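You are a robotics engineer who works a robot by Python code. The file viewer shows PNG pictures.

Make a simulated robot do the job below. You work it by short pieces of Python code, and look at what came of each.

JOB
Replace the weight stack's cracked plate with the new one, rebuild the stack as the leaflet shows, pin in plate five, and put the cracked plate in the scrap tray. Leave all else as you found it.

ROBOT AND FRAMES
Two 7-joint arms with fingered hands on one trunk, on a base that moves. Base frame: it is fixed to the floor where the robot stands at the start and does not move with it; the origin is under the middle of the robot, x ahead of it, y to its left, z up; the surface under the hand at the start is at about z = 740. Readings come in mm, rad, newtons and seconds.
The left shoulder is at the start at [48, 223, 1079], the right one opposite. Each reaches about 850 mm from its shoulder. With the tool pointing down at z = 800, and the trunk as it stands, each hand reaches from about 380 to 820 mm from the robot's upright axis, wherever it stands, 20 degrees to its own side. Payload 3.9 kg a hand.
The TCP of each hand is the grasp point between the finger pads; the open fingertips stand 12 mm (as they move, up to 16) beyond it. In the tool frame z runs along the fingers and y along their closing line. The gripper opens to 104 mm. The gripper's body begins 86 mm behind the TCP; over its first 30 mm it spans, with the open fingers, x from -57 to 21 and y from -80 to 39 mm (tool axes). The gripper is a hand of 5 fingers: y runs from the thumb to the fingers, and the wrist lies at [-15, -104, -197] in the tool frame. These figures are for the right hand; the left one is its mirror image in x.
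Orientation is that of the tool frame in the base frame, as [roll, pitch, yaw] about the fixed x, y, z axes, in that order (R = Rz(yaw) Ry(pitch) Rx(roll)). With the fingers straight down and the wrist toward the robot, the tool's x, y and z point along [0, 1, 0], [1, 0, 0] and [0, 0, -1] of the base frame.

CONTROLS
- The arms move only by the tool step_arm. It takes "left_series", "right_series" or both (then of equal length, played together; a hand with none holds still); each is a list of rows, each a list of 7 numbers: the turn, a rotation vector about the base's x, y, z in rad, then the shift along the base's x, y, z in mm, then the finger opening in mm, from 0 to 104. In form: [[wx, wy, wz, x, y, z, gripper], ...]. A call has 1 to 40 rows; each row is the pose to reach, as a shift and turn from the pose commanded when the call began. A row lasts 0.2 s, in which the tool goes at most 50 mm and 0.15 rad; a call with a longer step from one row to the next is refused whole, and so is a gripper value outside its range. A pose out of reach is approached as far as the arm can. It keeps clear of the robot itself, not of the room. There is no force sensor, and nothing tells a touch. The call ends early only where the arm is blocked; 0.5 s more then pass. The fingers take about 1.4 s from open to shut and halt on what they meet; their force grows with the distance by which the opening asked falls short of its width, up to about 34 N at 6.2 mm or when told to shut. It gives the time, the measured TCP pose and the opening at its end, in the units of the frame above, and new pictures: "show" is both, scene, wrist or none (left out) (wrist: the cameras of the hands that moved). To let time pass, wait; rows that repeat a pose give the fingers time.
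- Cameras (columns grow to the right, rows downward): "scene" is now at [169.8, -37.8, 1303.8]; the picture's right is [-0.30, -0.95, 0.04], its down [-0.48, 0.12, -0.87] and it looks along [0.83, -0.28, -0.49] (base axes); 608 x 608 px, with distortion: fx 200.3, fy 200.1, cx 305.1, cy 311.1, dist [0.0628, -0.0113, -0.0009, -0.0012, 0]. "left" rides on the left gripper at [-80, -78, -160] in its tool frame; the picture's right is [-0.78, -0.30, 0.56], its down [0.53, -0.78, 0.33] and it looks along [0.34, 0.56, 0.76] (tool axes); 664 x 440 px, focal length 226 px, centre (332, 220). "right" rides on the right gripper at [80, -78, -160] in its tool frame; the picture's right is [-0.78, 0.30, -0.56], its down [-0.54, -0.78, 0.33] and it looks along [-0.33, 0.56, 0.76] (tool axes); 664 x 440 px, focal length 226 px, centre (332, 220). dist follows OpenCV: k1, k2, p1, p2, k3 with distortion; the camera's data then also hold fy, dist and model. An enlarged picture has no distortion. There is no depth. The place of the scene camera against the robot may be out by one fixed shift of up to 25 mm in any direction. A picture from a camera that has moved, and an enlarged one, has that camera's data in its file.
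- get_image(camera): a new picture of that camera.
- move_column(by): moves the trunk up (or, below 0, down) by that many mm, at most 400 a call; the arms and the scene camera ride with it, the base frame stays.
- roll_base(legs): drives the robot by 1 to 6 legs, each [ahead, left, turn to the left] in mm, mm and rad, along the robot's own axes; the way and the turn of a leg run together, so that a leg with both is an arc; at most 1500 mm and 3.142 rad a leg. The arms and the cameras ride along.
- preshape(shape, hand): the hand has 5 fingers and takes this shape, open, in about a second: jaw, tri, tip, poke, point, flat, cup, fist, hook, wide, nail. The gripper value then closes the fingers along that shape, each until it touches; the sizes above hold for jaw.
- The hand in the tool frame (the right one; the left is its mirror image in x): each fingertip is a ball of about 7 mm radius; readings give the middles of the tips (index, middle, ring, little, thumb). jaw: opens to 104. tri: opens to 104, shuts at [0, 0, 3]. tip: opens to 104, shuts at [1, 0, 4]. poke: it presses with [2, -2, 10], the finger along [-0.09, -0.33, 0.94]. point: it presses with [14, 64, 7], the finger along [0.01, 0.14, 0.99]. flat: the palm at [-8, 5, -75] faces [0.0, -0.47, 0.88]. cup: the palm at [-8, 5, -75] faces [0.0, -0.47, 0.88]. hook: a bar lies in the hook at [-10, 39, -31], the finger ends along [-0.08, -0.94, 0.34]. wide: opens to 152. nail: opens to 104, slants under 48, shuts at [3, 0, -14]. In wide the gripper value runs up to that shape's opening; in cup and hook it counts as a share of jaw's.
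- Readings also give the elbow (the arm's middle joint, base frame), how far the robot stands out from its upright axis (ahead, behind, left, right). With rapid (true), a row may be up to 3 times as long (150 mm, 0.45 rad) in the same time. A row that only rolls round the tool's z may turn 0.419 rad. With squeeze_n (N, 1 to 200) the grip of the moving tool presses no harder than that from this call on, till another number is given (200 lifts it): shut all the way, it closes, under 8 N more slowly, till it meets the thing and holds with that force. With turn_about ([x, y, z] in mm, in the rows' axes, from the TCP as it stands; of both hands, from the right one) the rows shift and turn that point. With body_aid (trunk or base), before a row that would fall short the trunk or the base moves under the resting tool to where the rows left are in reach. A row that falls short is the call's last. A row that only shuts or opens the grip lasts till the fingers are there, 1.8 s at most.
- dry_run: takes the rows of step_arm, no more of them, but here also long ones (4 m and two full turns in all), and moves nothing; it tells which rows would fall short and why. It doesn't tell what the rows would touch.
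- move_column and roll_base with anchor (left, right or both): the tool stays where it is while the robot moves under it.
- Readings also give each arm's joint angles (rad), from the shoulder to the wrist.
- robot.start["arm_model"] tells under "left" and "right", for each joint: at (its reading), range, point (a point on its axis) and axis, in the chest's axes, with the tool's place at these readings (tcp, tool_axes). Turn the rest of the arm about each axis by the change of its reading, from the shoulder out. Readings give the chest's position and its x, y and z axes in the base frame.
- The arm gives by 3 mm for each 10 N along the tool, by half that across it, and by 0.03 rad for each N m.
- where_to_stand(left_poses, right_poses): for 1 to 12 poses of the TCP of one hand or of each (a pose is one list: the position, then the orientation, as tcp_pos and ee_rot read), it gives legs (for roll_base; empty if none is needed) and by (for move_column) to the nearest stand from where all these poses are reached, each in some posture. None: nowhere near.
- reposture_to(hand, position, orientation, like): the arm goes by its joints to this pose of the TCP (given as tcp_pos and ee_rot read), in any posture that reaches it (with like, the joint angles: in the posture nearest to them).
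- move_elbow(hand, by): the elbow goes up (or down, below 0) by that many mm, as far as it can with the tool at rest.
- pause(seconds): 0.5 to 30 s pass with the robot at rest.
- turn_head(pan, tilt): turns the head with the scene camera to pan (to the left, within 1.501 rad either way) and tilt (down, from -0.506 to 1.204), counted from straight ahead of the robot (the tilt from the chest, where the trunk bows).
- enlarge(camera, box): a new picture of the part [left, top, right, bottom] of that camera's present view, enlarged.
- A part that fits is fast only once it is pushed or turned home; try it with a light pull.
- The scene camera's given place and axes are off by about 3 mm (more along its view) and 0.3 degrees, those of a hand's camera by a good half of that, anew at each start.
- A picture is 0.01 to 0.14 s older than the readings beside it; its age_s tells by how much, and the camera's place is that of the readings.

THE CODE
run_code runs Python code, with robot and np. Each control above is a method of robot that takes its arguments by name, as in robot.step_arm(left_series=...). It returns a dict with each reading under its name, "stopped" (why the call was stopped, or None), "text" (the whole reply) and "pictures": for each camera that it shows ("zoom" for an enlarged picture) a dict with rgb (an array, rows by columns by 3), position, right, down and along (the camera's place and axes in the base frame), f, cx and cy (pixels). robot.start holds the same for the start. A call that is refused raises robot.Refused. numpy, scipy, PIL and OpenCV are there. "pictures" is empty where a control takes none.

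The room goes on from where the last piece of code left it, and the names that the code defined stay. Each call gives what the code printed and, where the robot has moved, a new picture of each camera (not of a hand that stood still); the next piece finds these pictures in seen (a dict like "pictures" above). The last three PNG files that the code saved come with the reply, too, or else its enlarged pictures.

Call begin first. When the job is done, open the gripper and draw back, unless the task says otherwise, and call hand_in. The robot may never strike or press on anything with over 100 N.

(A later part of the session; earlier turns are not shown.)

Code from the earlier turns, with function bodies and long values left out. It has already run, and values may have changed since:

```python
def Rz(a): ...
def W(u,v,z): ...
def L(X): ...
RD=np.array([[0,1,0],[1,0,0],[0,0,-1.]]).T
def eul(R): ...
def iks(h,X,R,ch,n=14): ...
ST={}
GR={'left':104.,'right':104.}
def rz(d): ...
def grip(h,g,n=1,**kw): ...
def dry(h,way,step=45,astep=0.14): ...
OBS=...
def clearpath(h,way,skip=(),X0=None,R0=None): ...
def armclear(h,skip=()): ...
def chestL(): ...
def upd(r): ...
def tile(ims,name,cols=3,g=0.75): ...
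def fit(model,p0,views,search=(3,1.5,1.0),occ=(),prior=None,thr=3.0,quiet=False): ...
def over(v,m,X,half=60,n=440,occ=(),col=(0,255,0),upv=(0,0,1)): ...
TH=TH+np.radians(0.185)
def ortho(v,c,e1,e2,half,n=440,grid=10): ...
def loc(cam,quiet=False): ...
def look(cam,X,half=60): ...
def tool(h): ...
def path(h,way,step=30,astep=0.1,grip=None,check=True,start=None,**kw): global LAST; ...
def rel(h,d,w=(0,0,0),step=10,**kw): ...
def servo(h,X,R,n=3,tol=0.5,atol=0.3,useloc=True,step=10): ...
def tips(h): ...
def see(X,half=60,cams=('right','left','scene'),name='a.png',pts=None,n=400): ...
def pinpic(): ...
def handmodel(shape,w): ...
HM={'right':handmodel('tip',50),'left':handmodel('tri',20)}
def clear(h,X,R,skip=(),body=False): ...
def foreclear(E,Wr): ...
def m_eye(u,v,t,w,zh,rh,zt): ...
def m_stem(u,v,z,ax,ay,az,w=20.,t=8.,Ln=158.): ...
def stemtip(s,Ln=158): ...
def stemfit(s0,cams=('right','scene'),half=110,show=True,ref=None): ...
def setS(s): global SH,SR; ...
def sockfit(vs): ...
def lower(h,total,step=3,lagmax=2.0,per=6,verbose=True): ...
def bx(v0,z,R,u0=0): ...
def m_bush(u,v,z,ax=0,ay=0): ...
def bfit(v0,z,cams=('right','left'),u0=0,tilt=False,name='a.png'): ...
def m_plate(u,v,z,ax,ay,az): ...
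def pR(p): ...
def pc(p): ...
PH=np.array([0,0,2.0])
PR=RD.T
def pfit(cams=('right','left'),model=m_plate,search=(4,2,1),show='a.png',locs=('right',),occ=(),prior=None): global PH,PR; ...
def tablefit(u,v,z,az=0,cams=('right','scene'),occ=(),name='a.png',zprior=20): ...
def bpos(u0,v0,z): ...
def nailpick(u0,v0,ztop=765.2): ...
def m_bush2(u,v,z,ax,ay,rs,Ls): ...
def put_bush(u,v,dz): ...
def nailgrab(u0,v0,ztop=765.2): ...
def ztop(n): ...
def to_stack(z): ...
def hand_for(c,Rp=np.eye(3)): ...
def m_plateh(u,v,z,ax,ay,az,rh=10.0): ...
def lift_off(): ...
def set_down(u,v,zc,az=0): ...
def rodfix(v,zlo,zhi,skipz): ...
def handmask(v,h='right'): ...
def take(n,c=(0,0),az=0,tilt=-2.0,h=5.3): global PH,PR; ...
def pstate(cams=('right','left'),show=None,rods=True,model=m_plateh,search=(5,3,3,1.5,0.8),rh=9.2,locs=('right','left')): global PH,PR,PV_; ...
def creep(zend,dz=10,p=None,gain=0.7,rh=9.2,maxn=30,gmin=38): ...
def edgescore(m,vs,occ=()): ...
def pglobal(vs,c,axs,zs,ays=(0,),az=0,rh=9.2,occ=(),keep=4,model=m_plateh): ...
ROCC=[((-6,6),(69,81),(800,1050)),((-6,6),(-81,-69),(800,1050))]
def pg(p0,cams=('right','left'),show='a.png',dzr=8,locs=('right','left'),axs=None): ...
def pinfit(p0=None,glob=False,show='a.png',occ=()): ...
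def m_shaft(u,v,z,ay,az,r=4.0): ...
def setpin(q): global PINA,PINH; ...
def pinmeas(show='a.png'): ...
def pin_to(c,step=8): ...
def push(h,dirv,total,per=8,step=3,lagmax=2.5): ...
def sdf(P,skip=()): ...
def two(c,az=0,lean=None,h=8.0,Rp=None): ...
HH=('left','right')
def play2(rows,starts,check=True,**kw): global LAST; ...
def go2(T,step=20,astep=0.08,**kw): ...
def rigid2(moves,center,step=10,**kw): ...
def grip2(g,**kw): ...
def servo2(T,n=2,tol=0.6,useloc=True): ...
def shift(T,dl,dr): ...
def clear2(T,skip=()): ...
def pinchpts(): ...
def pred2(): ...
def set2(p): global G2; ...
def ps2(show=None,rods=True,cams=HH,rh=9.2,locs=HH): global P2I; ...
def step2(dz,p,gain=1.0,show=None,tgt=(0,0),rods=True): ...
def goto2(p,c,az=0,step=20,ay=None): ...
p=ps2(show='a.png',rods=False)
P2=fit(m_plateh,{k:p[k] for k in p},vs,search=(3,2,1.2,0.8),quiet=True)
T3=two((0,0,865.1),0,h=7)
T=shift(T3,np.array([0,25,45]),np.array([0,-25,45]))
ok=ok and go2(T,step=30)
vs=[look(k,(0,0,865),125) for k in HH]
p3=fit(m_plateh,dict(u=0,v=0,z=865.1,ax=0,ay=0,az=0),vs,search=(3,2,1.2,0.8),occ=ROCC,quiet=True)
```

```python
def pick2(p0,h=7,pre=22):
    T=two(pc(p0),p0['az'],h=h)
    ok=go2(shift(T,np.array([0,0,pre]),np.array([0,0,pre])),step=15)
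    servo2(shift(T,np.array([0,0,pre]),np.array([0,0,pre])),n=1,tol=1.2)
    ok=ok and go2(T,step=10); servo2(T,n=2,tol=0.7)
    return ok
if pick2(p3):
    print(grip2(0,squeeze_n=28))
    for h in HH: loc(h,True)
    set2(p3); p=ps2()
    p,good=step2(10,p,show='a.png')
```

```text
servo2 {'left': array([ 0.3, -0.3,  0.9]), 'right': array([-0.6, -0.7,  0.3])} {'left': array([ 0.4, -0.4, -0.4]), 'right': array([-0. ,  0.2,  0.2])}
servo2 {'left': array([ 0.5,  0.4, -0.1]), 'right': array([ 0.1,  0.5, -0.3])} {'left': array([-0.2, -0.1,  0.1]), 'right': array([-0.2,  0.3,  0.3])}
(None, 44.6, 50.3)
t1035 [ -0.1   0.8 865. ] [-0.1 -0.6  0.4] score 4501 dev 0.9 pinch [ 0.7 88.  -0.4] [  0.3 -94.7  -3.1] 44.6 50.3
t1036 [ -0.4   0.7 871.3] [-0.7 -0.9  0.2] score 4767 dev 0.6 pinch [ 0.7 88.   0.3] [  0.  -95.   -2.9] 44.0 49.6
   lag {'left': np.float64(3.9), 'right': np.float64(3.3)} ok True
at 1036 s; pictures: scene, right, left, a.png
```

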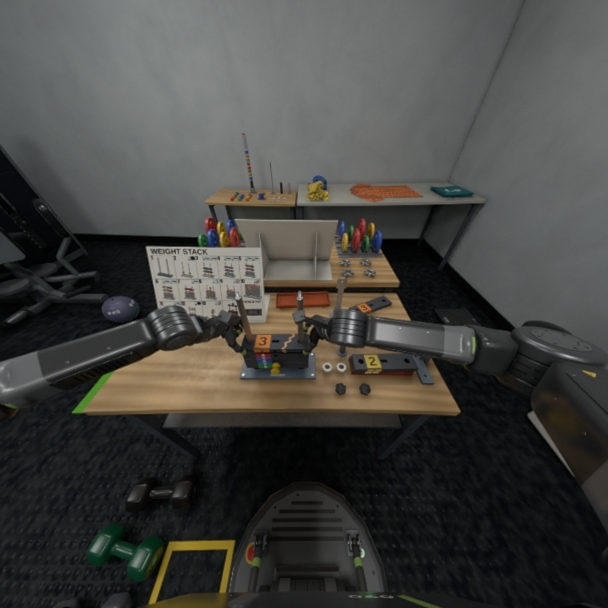

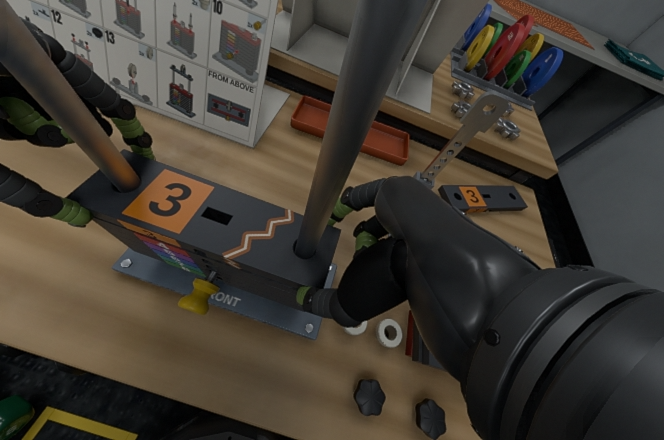

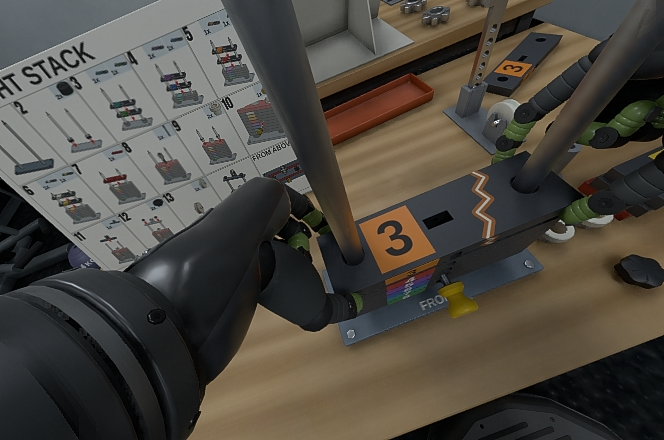

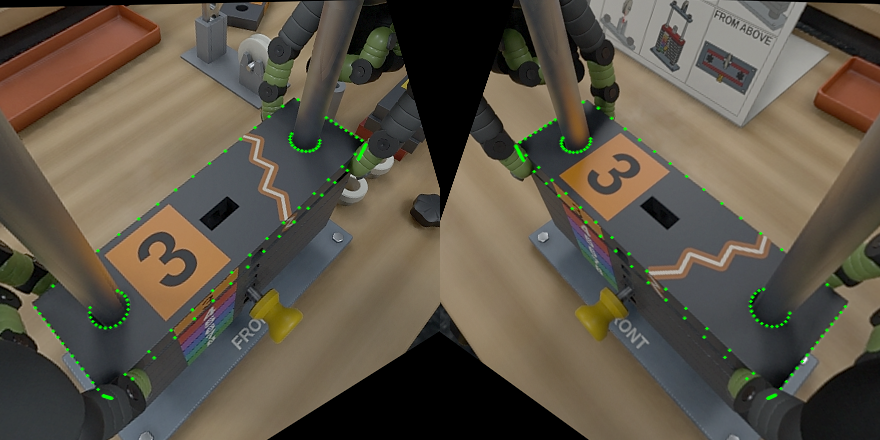

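```python
for h in HH:
    print(h, tool(h)[0]); print(tips(h))
print([k for k in ST.keys()])
see((0,-95,871),50,cams=('left','right'))
```

```text
left [  0.1  90.  873.8]
[[ 31.2  89.9 869.5]
 [ -1.3 119.9 925.4]
 [ -4.3 137.3 924.4]
 [ -4.2 150.8 925.2]
 [-33.8  89.2 870.6]]
right [ -0.  -95.7 872.9]
[[  34.   -82.7  872.5]
 [  -1.9 -124.7  923.5]
 [  -5.6 -142.6  924. ]
 [  -6.3 -155.3  924.5]
 [ -32.9  -89.1  872.2]]
['stopped', 'clock', 'left_tcp_pos', 'left_ee_rot', 'left_grip_width', 'left_shape', 'left_fingertips', 'left_joint angles', 'left_elbow', 'right_tcp_pos', 'right_ee_rot', 'right_grip_width', 'right_shape', 'right_fingertips', 'right_joint angles', 'right_elbow', 'trunk travel left (down, up)', 'robot x, y, heading', 'stands out', 'chest position', 'chest axes', 'head pan, tilt', "left joints allow a turn about the tool's z of", "right joints allow a turn about the tool's z of", 'right hand out of reach, approached as far as the arm can']
at 1036 s; pictures: a.png
```

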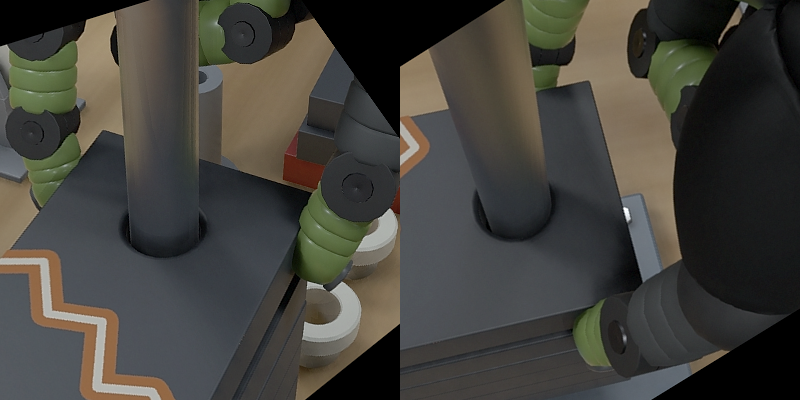

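```python
ok=rigid2([((0,0,-9),(0,0,0))],pc(p),step=4); p=ps2()
print(grip2(76))
T=two((0,0,865.1),0,h=7.5); servo2(T,n=2,tol=0.7)
for h in HH: print(h,np.array(ST[h+'_fingertips'])[[0,4]], np.round(ST[h+'_joint angles'],2))
print(grip2(0,squeeze_n=28))
for h in HH: loc(h,True); print(h,tool(h)[0],np.array(ST[h+'_fingertips'])[[0,4]],tips(h)[[0,4]])
set2(p3); p=ps2(show='a.png')
```

```text
t1037 [  0.1   0.8 864.8] [-0.  -0.3 -0.6] score 4417 dev 2.0 pinch [ 0.5 88.1  0.1] [ -0.2 -91.1  -0.7] 44.2 46.5
(None, 77.2, 76.5)
servo2 {'left': array([-0.9, -0.1,  0.4]), 'right': array([-0.6,  0.1, -0.2])} {'left': array([-0.2, -0.2,  0.1]), 'right': array([ 0.2, -0.1, -0.1])}
left [[  0.4  45.1   3.9]
 [ -0.6 -45.8   3.2]] [ 1.1  1.  -1.3  1.9  0.9 -0.8  1.2]
right [[  0.   45.    4.2]
 [ -0.3 -45.6   2.7]] [ 1.3  0.5 -1.5  1.9  0.6 -1.1  1.7]
(None, 48.1, 46.2)
left [ -0.9  88.7 868.1] [[  2.   34.7   3.3]
 [  0.3 -31.4   3.3]] [[ 33.9  89.3 864.5]
 [-32.2  87.8 864.8]]
right [ -0.6 -89.8 867.8] [[ -0.8  33.4   3.9]
 [ -0.7 -32.7   2.5]] [[ 32.8 -89.  863.9]
 [-33.3 -89.6 865.2]]
t1042 [  0.    0.8 864.9] [-0.1 -0.8 -0.6] score 4416 dev 1.0 pinch [-1.8 86.6  0.2] [  0.3 -89.3  -0.5] 48.1 46.2
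at 1042 s; pictures: scene, right, left, a.png
```

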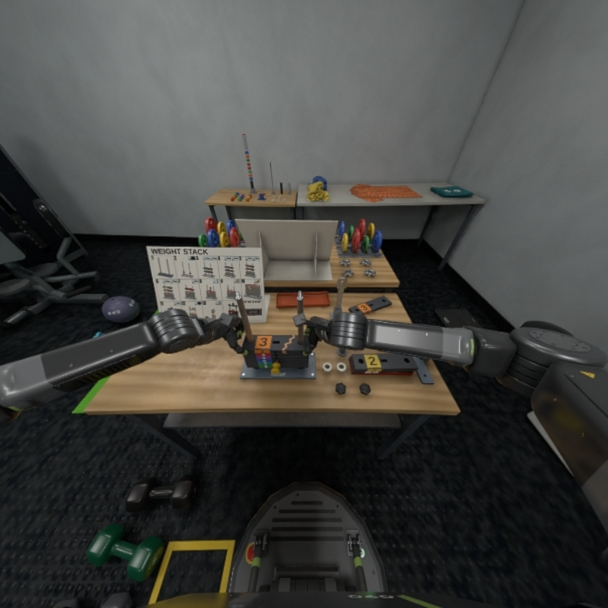

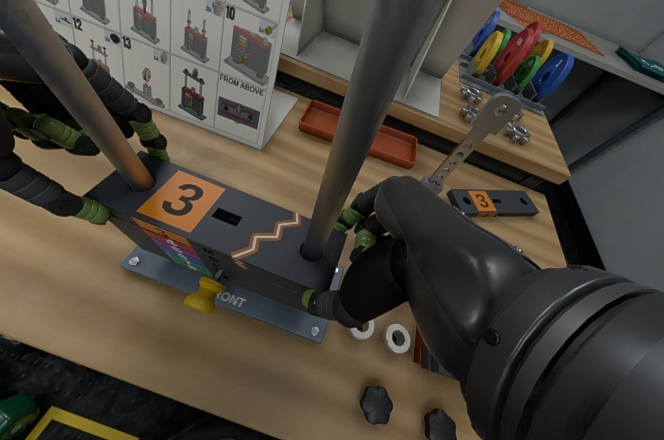

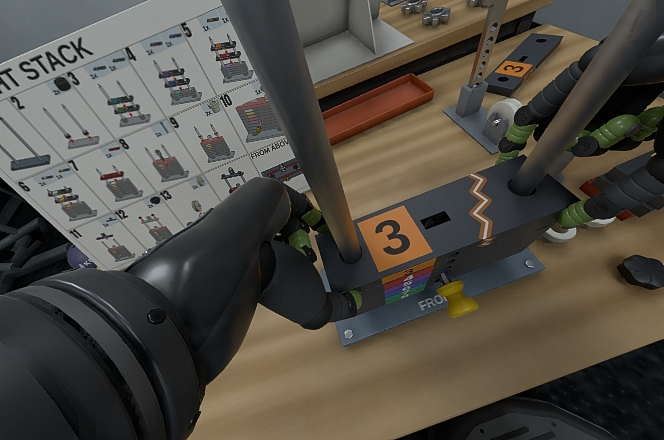

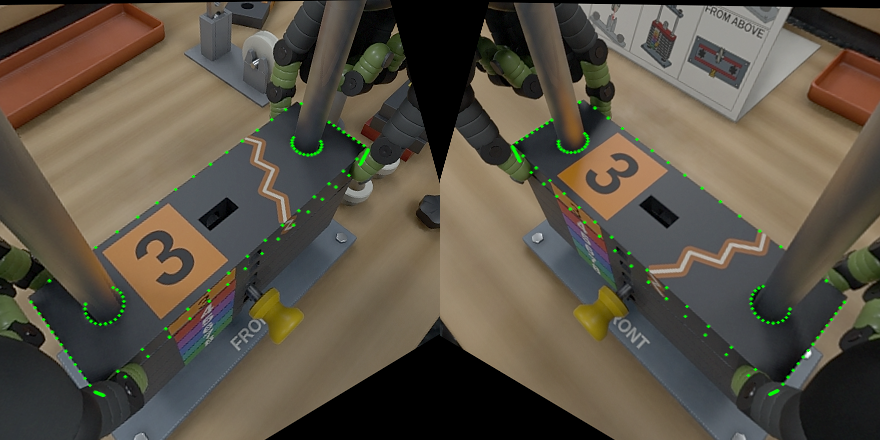

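```python
def ft(): print('   tips',[np.array(ST[h+'_fingertips'])[[0,4]].round(1).tolist() for h in HH])
p,good=step2(12,p,show='a.png'); ft()
if p['z']>871 and abs(p['ay'])<3 and abs(p['ax'])<1.5:
    for i in range(3):
        p,good=step2(20,p,show='a.png'); ft()
        if not good: break
```

```text
t1043 [  0.2  -0.6 874.3] [-0.4 -0.7 -0.4] score 4756 dev 1.4 pinch [-1.8 89.1  0.2] [  0.5 -89.1   0.2] 46.6 44.9
   lag {'left': np.float64(2.6), 'right': np.float64(0.2)} ok True
   tips [[[-1.2, 34.0, 4.4], [-0.1, -31.9, 3.2]], [[-0.8, 33.4, 3.9], [-1.1, -33.2, 3.4]]]
t1045 [  0.5  -0.1 895.7] [ 0.4 -0.2  0.1] score 4651 dev 0.3 pinch [-2.2 89.6  0.1] [  0.7 -89.    0.2] 46.2 43.9
   lag {'left': np.float64(-2.8), 'right': np.float64(-0.5)} ok True
   tips [[[-2.9, 35.7, 4.2], [-0.8, -30.8, 2.9]], [[-0.8, 33.4, 3.9], [-1.1, -33.2, 3.4]]]
at 1045 s; pictures: scene, right, left, a.png
```

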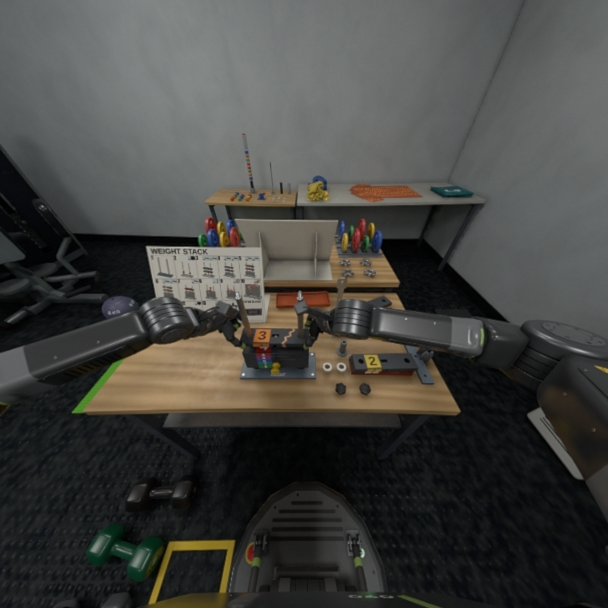

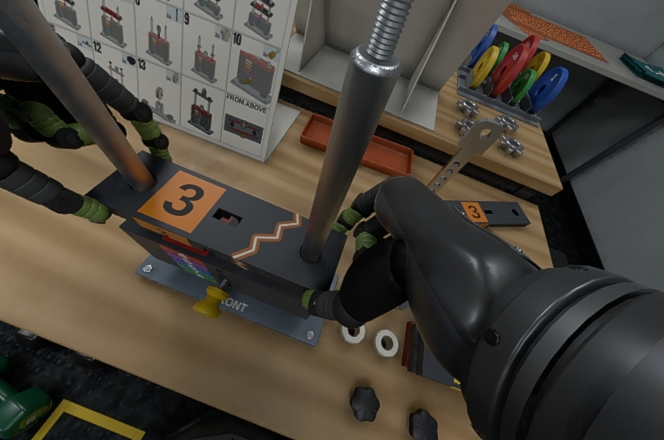

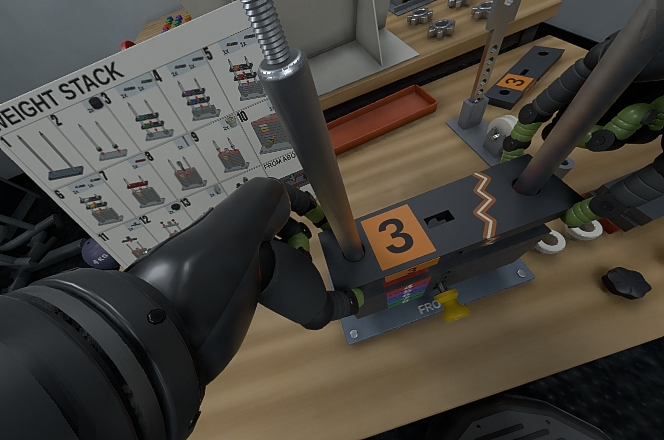

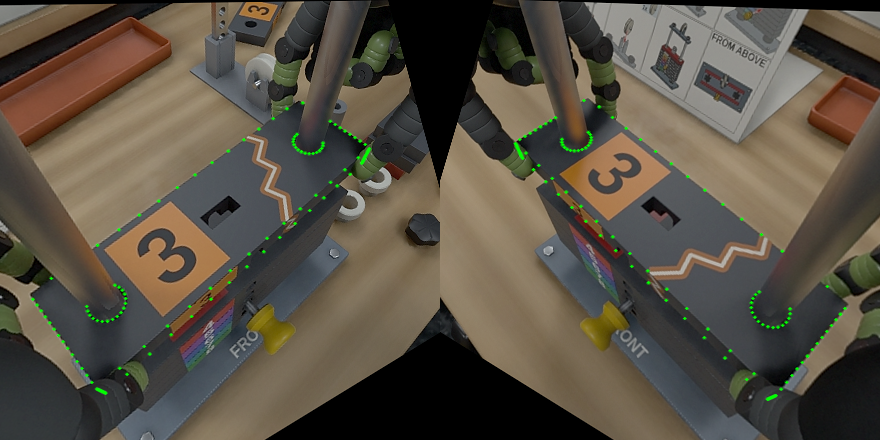

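```python
def step2(dz,p,gain=1.0,show=None,tgt=(0,0),rods=True):
    "recentre and move up/down by dz"
    d=np.array([(tgt[0]-p['u'])*gain,(tgt[1]-p['v'])*gain,0.]); w=-np.array([p['ax'],0,p['az']])*gain
    d[np.abs(d)<0.3]=0; w[np.abs(w)<0.15]=0
    ok=rigid2([(d+[0,0,np.sign(dz)*min(abs(dz),3)],w),(d+[0,0,dz],w)],pc(p),step=8)
    q=ps2(show=show,rods=rods); lag=np.sign(dz)*(dz-(q['z']-p['z']))
    good=ok and min(ST['left_grip_width'],ST['right_grip_width'])>38 and lag<2.5 and P2I['dev']<2 and abs(q['ay'])<3 and abs(q['ax'])<1.5 and max(P2I['h'])<5
    if not good: print('   CHECK lag',lag,'ok',ok)
    return q,good
while p['z']<1050:
    p,good=step2(20,p,show='a.png')
    if not good: break
if good:
    ok=rigid2([((0,0,1107-p['z']),(0,0,0))],pc(p),step=12); p=ps2(show='a.png',rods=False)
```

```text
t1046 [  0.2  -0.3 915.4] [ 0.  -0.4  0.4] score 4445 dev 0.4 pinch [-2.4 90.1 -0.2] [  0.4 -88.5   1.2] 46.2 43.9
t1048 [  0.1  -0.6 934.5] [ 0.1 -0.3  0.6] score 4578 dev 0.1 pinch [-2.1 89.8 -0.2] [  0.3 -88.2   1.4] 46.1 43.9
t1049 [  0.1  -0.6 955.3] [ 0.2 -0.2 -0. ] score 4515 dev 0.2 pinch [-2.3 90.  -0.3] [  0.  -88.    1.6] 46.1 43.9
t1050 [  0.    0.8 974.7] [ 0.1 -0.  -0.5] score 4565 dev 0.2 pinch [-2.3 90.1 -0. ] [  0.1 -88.4   1.3] 46.1 44.5
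t1052 [ -0.4  -0.1 995. ] [ 0.2 -0.5 -0.2] score 4385 dev 0.2 pinch [-2.4 90.   0.2] [  0.1 -88.5   0.9] 46.1 44.5
t1053 [   0.4   -0.5 1015.1] [-0.3 -0.6  0.3] score 4617 dev 0.2 pinch [-2.3 89.9  0.2] [  0.2 -88.3   1.4] 46.1 44.5
t1054 [  -0.4    0.6 1035.1] [ 0.2 -0.3  0.3] score 4983 dev 0.2 pinch [-2.  90.  -0.1] [ -0.1 -88.5   1.5] 46.1 44.6
t1055 [   0.4   -0.3 1054.8] [-0.1 -0.   0.3] score 6090 dev 0.2 pinch [-1.9 90.  -0.3] [ -0.  -88.7   1.4] 46.1 44.0
t1057 [   0.7   -0.3 1106.4] [ 0.2 -0.1  0.1] score 6033 dev 0.4 pinch [-2.  90.4  0.1] [  0.  -88.5   1.8] 46.1 44.5
at 1057 s; pictures: scene, right, left, a.png
```

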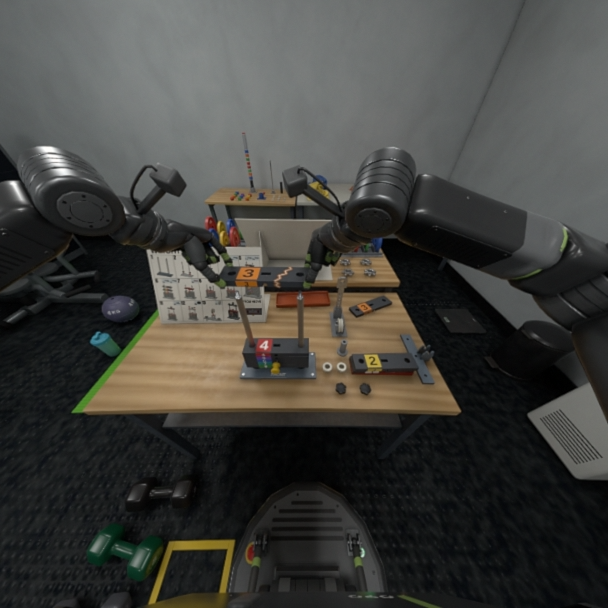

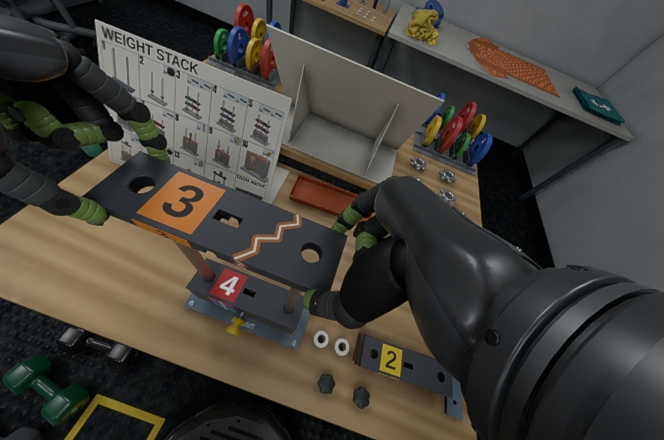

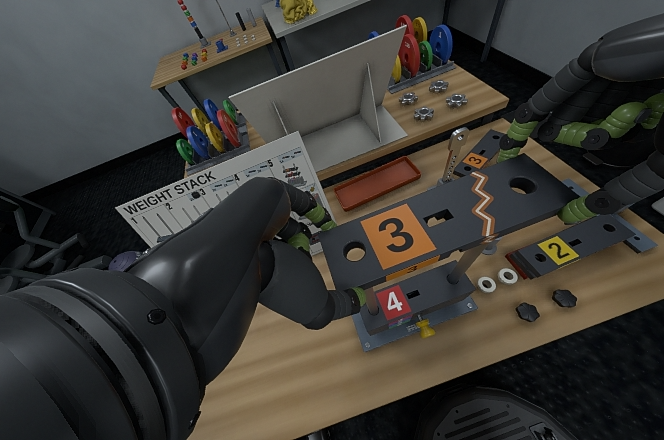

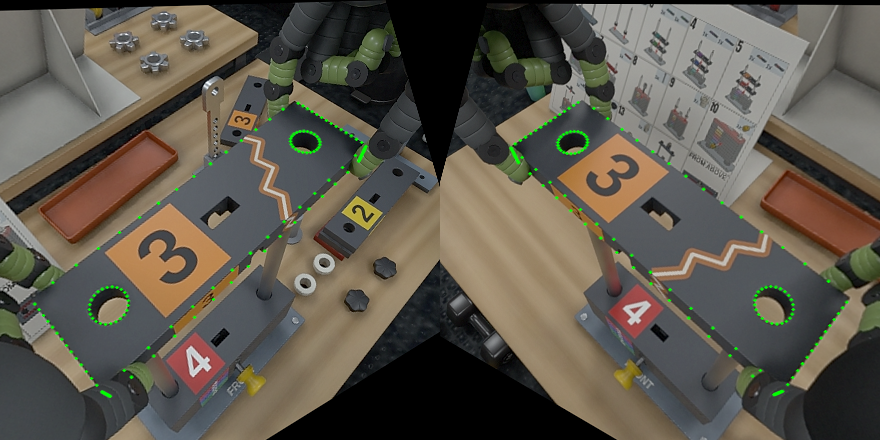

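```python
OBS['stack']=((-29,29),(-100,100),(740,857))
ok=goto2(p,(-6,-347,1106),0,step=25); p=ps2(rods=False)
for z in (960,830,803):
    ok=goto2(p,(-6,-347.5,z),2.2); p=ps2(show='a.png',rods=False); ac=[armclear(h) for h in HH]
    print(ok,ac)
    if not ok or min(a[0] for a in ac)<45: break
```

```text
t1061 [  -6.9 -347.3 1107. ] [-0.3  0.  -0.2] score 6024 dev 0.4 pinch [-2.1 89.8  0.1] [  0.3 -88.8   1.6] 46.1 44.5
t1063 [  -6.2 -348.7  959.9] [-0.1 -0.   2.1] score 5939 dev 0.2 pinch [-2.1 89.6  0.3] [  0.  -88.4   1.7] 46.1 44.1
True [(83, 'rodR'), (313, 'pile')]
t1066 [  -6.  -346.6  830. ] [-0.3  0.4  2.3] score 5487 dev 0.4 pinch [-2.  90.2 -0.2] [  0.3 -88.5   2.5] 46.1 44.4
True [(66, 'rodR'), (192, 'pile')]
t1066 [  -6.3 -346.6  803.3] [-0.5  0.   2. ] score 5891 dev 0.8 pinch [-1.7 90.   0.6] [  0.3 -88.2   0.7] 46.1 44.4
True [(70, 'rodR'), (168, 'pile')]
at 1066 s; pictures: scene, right, left, a.png
```

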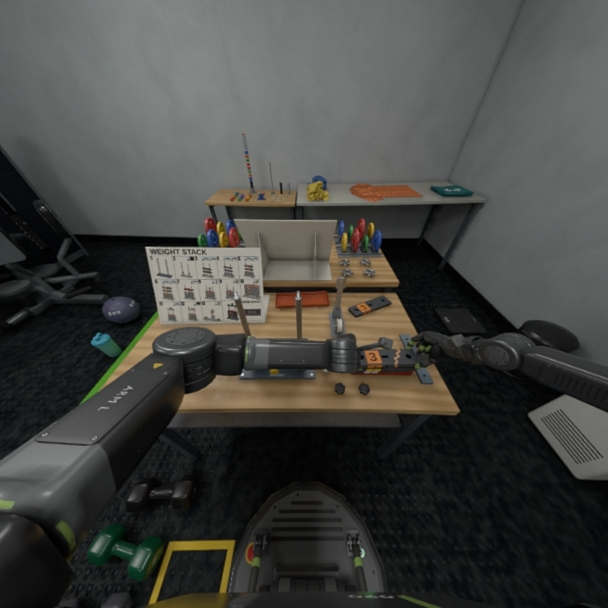

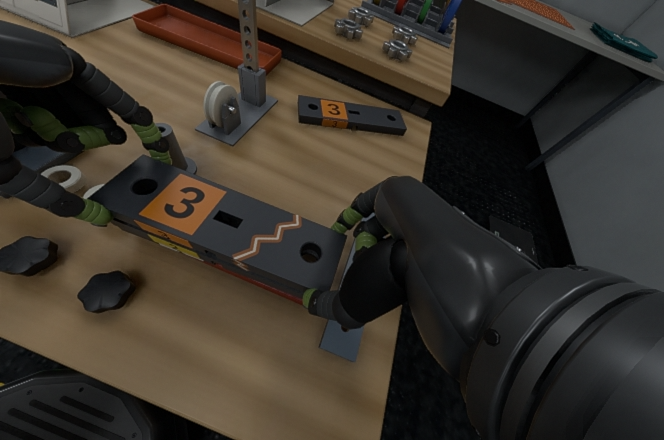

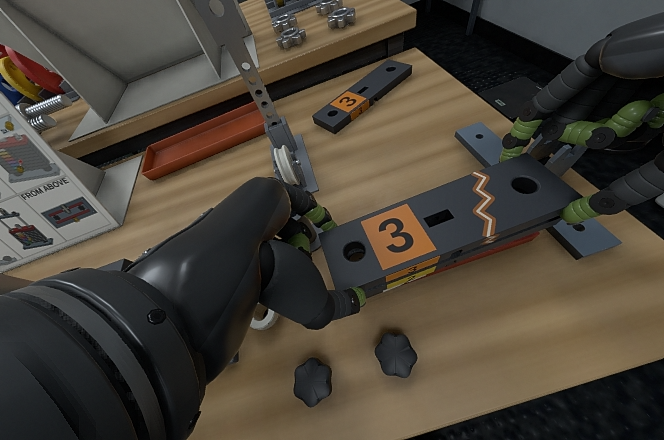

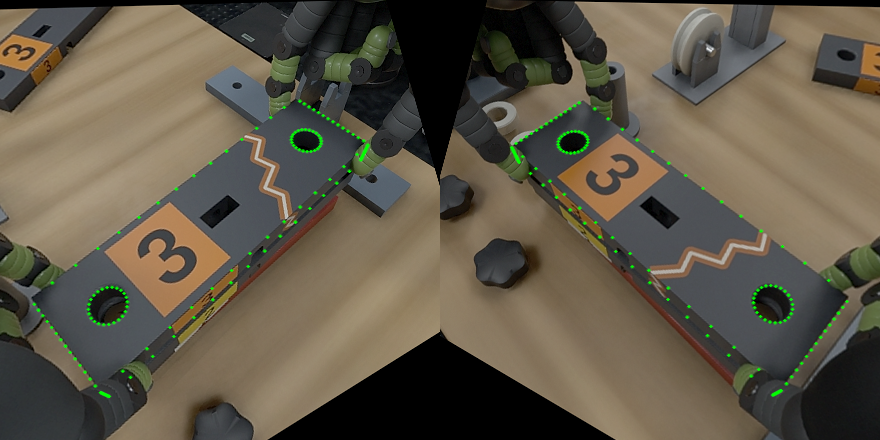

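```python
ok=goto2(p,(-6,-347.5,795.8),2.2,step=3); p=ps2(rods=False)
if p['z']<797.8:
    print(grip2(72))
    ok=rigid2([((0,0,30),(0,0,0))],pc(p),step=10)
    for h in HH: loc(h,True)
    vs=[look(k,pc(p),125) for k in HH]
    PC=fit(m_plateh,{k:p[k] for k in p},vs,search=(3,2,1.2,0.8),quiet=True); print(PC)
    tile([over(v,m_plateh(**PC),pc(PC),125,440) for v in vs],'a.png',2)
    OBS['pile']=((-38,32),(-448,-242),(740,805))
print(PH,PR)
```

```text
t1067 [  -4.7 -347.6  796.5] [0.2 0.1 2.4] score 5780 dev 0.5 pinch [-1.5 89.9 -0.1] [ -0.2 -88.1   1.6] 46.1 44.4
(None, 72.3, 72.5)
{'u': -5.275475581382246, 'v': -347.2199046694688, 'z': 797.1249399172051, 'ax': -0.3956887029099495, 'ay': 0.1278657715238886, 'az': 2.3003562613219737}
[-0.5 -2.8  2.4] [[ 0.1  1.  -0.1]
 [ 1.  -0.1  0.2]
 [ 0.1 -0.1 -1. ]]
at 1070 s; pictures: scene, right, left, a.png
```

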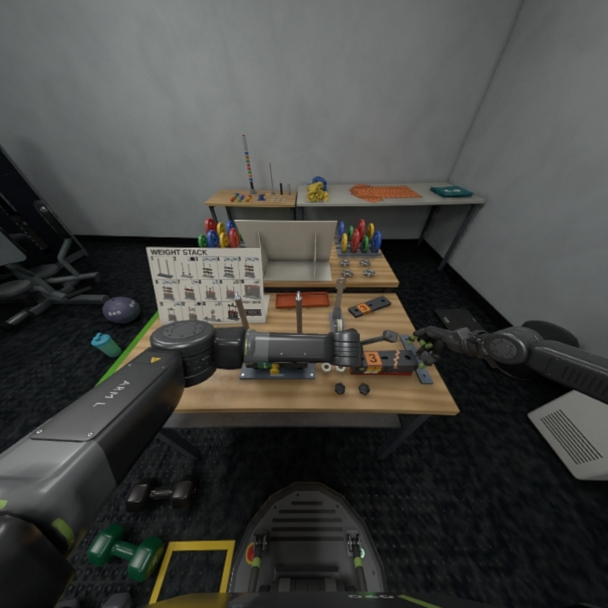

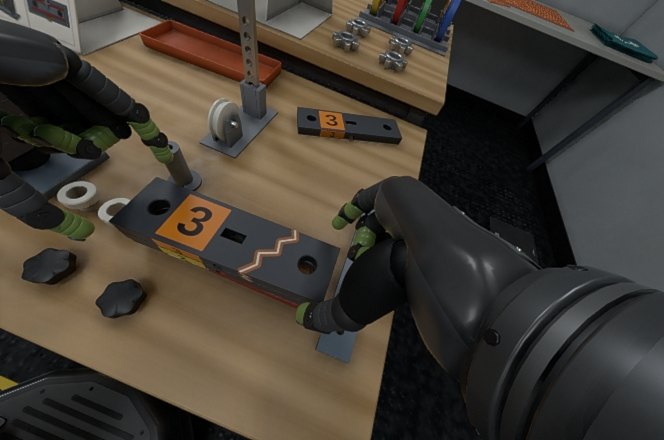

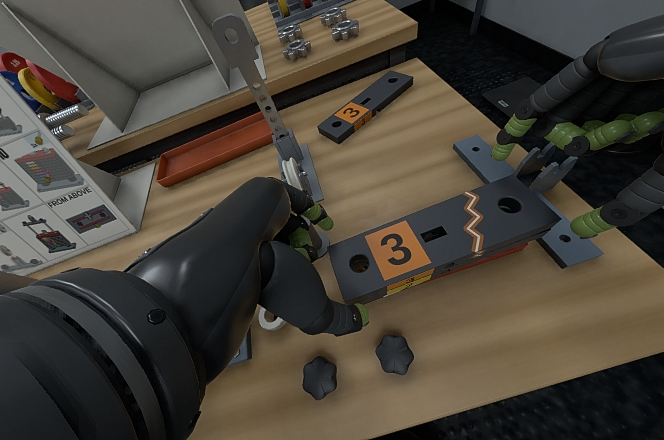

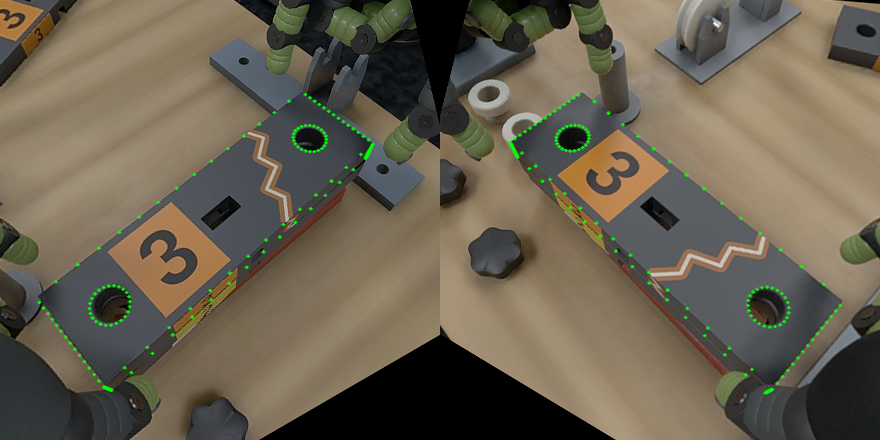

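```python
x,r=tool('left'); xr,rr=tool('right')
T={'left':(np.array([-40,-230,1120.]),r),'right':(np.array([-10,-440,900.]),rr)}
print(clear2(T)); ok=go2(T,step=30); print(ok,armclear('left'))
way=[((-100,-100,1130),r),((-150,230,1100),r)]
print(clearpath('left',way)); path('left',way,step=40); print(armclear('left'))
upd(robot.preshape(shape='tri',hand='right')); GR['right']=104; print(grip('right',80)); HM['right']=handmodel('tri',80)
Rg=rz(PC['az'])@RD
way=[((PC['u'],PC['v'],900),Rg),((PC['u'],PC['v'],PC['z']+35),Rg)]
print(clearpath('right',way)); path('right',way,step=25)
print(np.array(ST['right_fingertips']))
loc('right',True); PC,vs=tablefit(PC['u'],PC['v'],796.6,PC['az'],zprior=0.3)
dry('right',[((0,-350,860),RD),((145,-365,860),RD),((145,-365,752),RD)])
print(robot.where_to_stand(right_poses=[list(map(float,W(311,-382,752)))+list(map(float,eul(Rz(TH)@rz(27)@RD))),list(map(float,W(-6,-347,800)))+list(map(float,eul(Rz(TH)@RD)))])['text'])
```

```text
{'left': (26, 'pile', (0, 43, 4)), 'right': (23, 'pile', (0, -43, 4))}
True (154, 'rodL')
(70, 'rodR', (0, 43, 4))
(341, 'rodL')
81.3
(18, 'pile', (9, 47, 4))
[[  8.6  46.5   4.3]
 [ -9.3  46.8   3.5]
 [-24.7  -6.8 -54.8]
 [-37.4  -8.  -61.8]
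 [ -0.4 -48.1   2.7]]
{'u': -5.85, 'v': -347.04, 'z': 797.23, 'ax': 0.0, 'ay': -0.0, 'az': 2.4} n 190 med 0.28 inl 0.74
every row is in reach
right fingertips at the last pose, as now bent (base frame): [[581.0, -599.0, 749.0], [574.0, -616.0, 749.0], [518.0, -610.0, 808.0], [513.0, -621.0, 815.0], [490.0, -572.0, 749.0]]
legs: [[225.0, -150.0, 0.0]]
by: 0.0
at 1081 s; pictures: scene, right, left, a.png
```

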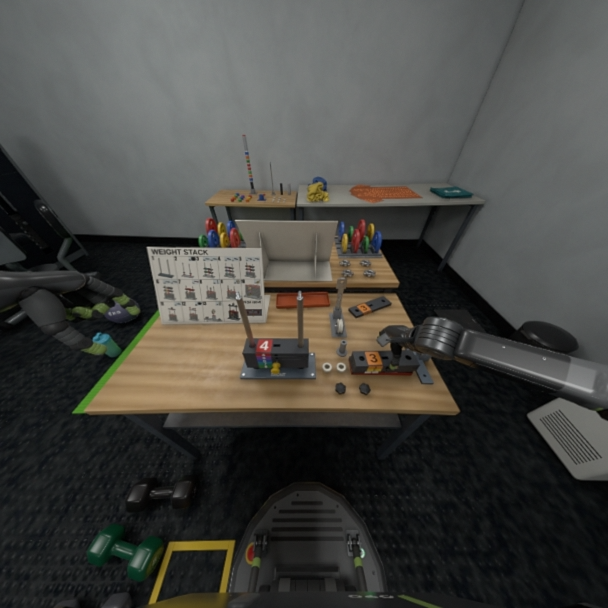

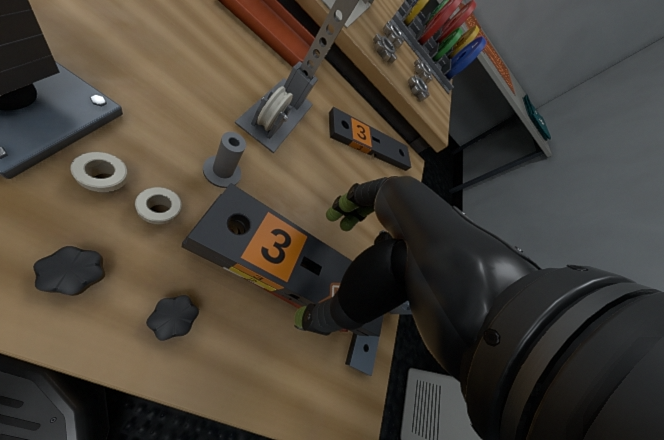

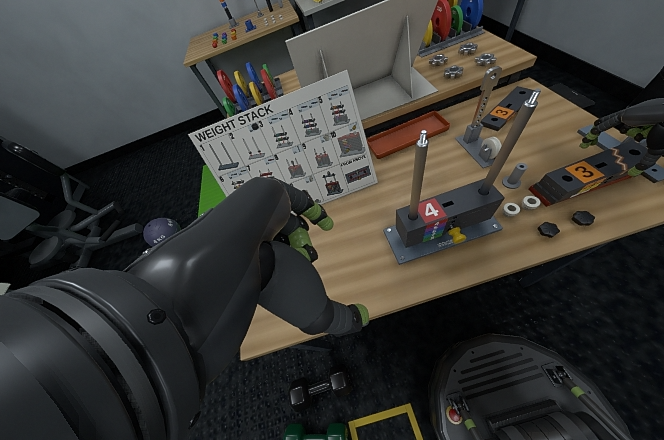

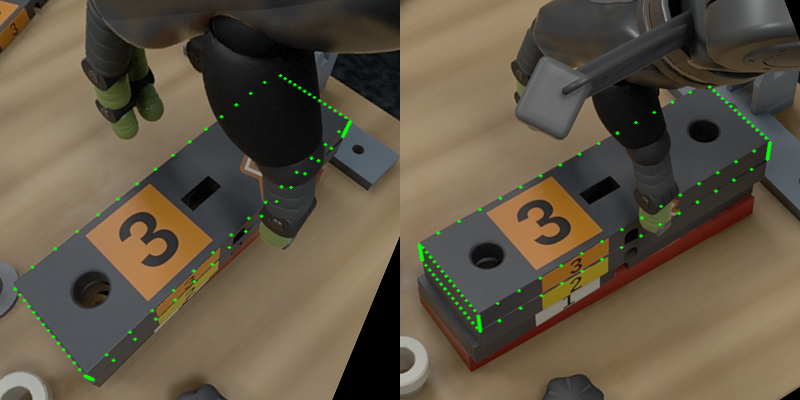

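```python
c0,C0=chestL(); print(c0,C0)
bu,bv=L([*ST['robot x, y, heading'][:2],0])[:2]; print(bu,bv)
for (u,v) in [(-400,-100),(-400,-200),(-420,-200),(-440,-200),(-400,-260)]:
    for dz in (0,-60,-120,-180):
        ch=(c0+[u-bu,v-bv,dz],C0); out=[]
        for X,R in [((311,-382,752),rz(27)@RD),((311,-382,850),rz(27)@RD),((-6,-347,800),RD),((345,-68,755),RD)]:
            s=iks('right',np.array(X,float),R,ch,n=5); out.append(round(s[0][1],2) if s else None)
        print(u,v,dz,out)
v=look('scene',(170,-330,741),230); 
im=ortho(v,(170,-330,748),(0,-1,0),(1,0,0),220,n=880,grid=20)
from PIL import Image
Image.fromarray(im).save('a.png')
```

```text
[-511.  -101.3 1168.2] [[ 1. -0.  0.]
 [ 0.  1.  0.]
 [-0. -0.  1.]]
-493.0561222819987 -97.82382712692036
-400 -100 0 [None, 0.37, None, None]
-400 -100 -60 [None, 0.39, 0.2, None]
-400 -100 -120 [0.44, 0.33, 0.14, None]
-400 -100 -180 [0.36, 0.34, None, None]
-400 -200 0 [None, 0.56, None, None]
-400 -200 -60 [0.42, 0.67, 0.0, None]
-400 -200 -120 [0.61, 0.7, 0.08, None]
-400 -200 -180 [0.69, 0.67, 0.13, None]
-420 -200 0 [None, None, None, None]
-420 -200 -60 [None, 0.37, 0.0, None]
-420 -200 -120 [0.21, 0.43, 0.07, None]
-420 -200 -180 [0.4, 0.37, 0.12, None]
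-440 -200 0 [None, None, None, None]
-440 -200 -60 [None, None, None, None]
-440 -200 -120 [None, None, 0.06, None]
-440 -200 -180 [None, None, 0.11, None]
-400 -260 0 [None, 0.54, 0.0, None]
-400 -260 -60 [0.4, 0.65, None, None]
-400 -260 -120 [0.59, 0.68, None, None]
-400 -260 -180 [0.67, 0.65, 0.0, None]
at 1081 s; pictures: a.png
```

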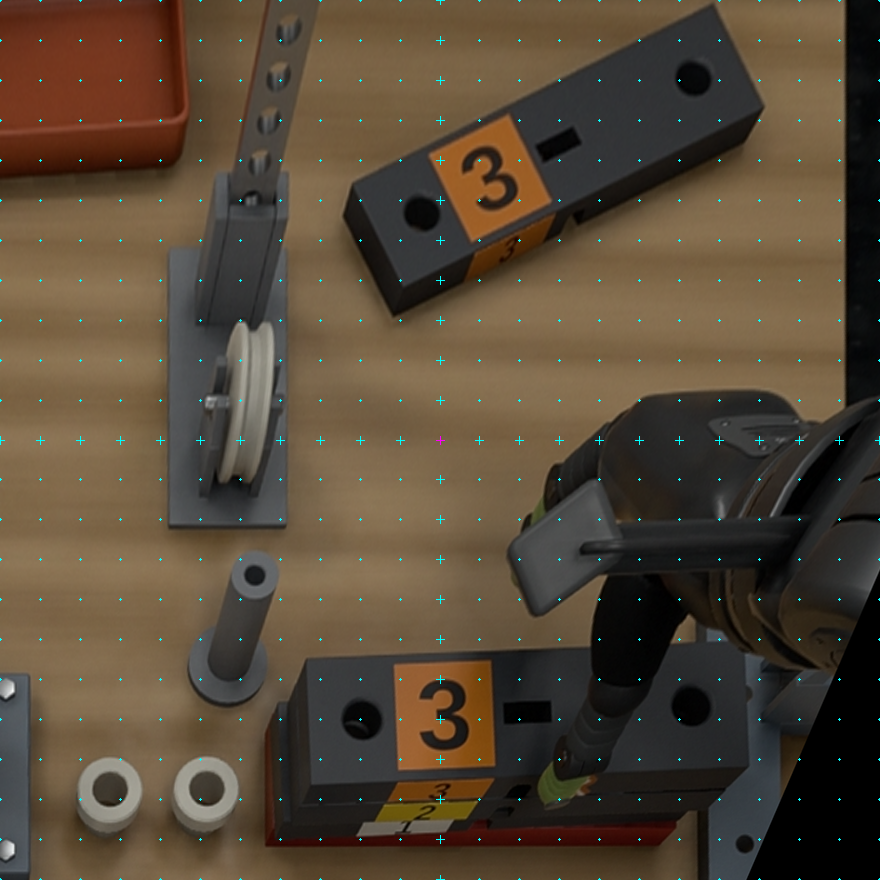

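```python
OBS['new3']=((232,390),(-492,-280),(740,757))
TS=(163,-368,20)
Rt=rz(TS[2])@RD
dry('right',[((-5,-347,830),Rg),((TS[0],TS[1],830),Rt),((TS[0],TS[1],752),Rt)])
HM['right']=handmodel('tri',76); print(clear('right',(TS[0],TS[1],753),Rt,skip=('table','new3')))
grip('right',76)
Xg=np.array([-5.5,-347.1,788.8+8.5+3.6])
path('right',[(Xg+[0,0,15],Rg)],step=15); servo('right',Xg+[0,0,15],Rg,n=1,tol=0.8)
path('right',[(Xg,Rg)],step=8); servo('right',Xg,Rg,n=2,tol=0.6); print(tips('right'))
see((-5,-347,797),70,cams=('right','scene','left'))
```

```text
every row is in reach
right fingertips at the last pose, as now bent (base frame): [[597.0, -592.0, 749.0], [596.0, -610.0, 749.0], [541.0, -624.0, 808.0], [540.0, -636.0, 815.0], [502.0, -597.0, 749.0]]
(68, 'pile', (2, -53, -45))
servo1 right at [  -6.7 -347.7  817.2] err [-1.2 -0.6  1.3] rot [-0.16, 0.25, -0.24] grip 75.1
servo2 right at [  -4.5 -345.5  799.1] err [ 1.   1.6 -1.8] rot [0.11, -0.03, -0.13] grip 75.1
[[  40.1 -334.5  795.4]
 [  40.6 -352.7  795.2]
 [ -10.7 -370.2  855.2]
 [ -12.  -382.2  861.6]
 [ -50.4 -347.   795.7]]
at 1086 s; pictures: scene, right, a.png
```

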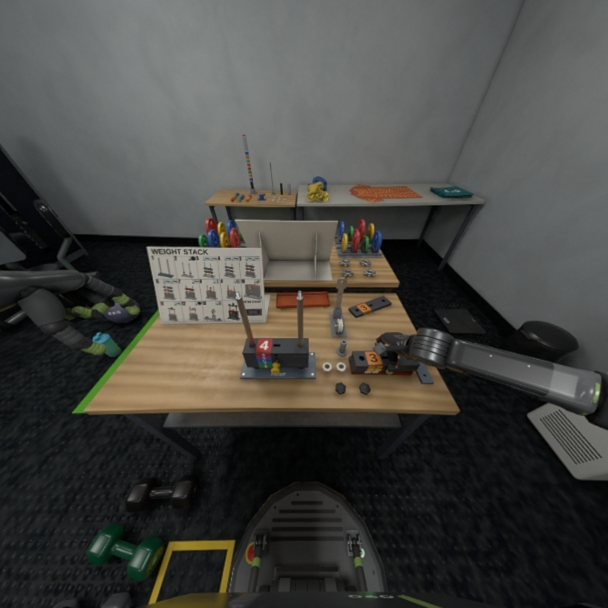

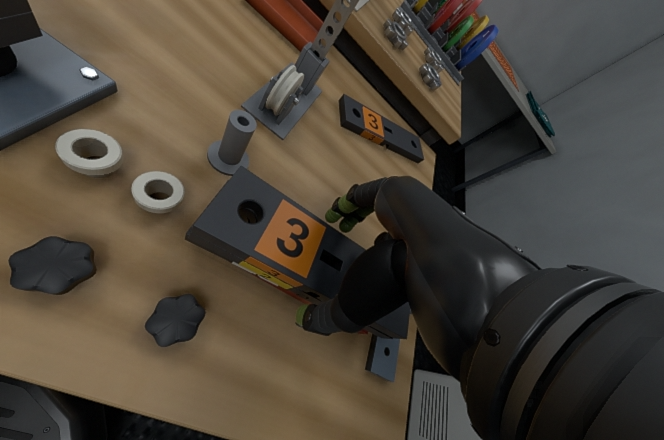

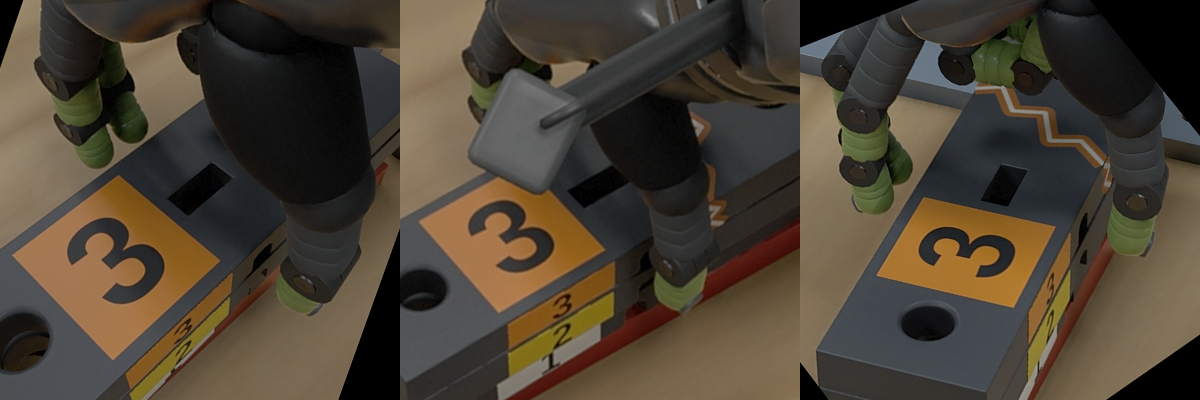

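```python
servo('right',Xg,Rg,n=3,tol=0.7); print(tips('right')[[0,1,4]])
w=grip('right',0,squeeze_n=200); print(w)
x,r=tool('right'); PH=r.T@(np.array([-5.5,-347.1,796.8])-x); PR=r.T@rz(2.35)
rel('right',(0,0,14),step=5)
p,vs=pfit(cams=('right','scene','left'),locs=('right','left'))
```

```text
servo3 right at [  -4.7 -346.   801.2] err [0.8 1.1 0.3] rot [-0.03, 0.01, 0.01] grip 75.1
[[  39.9 -334.9  797.4]
 [  40.5 -353.1  797.3]
 [ -50.5 -347.6  797.8]]
45.4
{'u': -5.91, 'v': -347.25, 'z': 811.61, 'ax': -0.72, 'ay': -0.68, 'az': 1.93} n 258 med 0.23 inl 0.74
  t 1091.4 in hand [-0.67, -0.6, 4.38] [-0.72, -0.82, -0.36] grip 43.4 tcp [  -5.3 -346.5  816. ]
at 1091 s; pictures: scene, right, a.png
```

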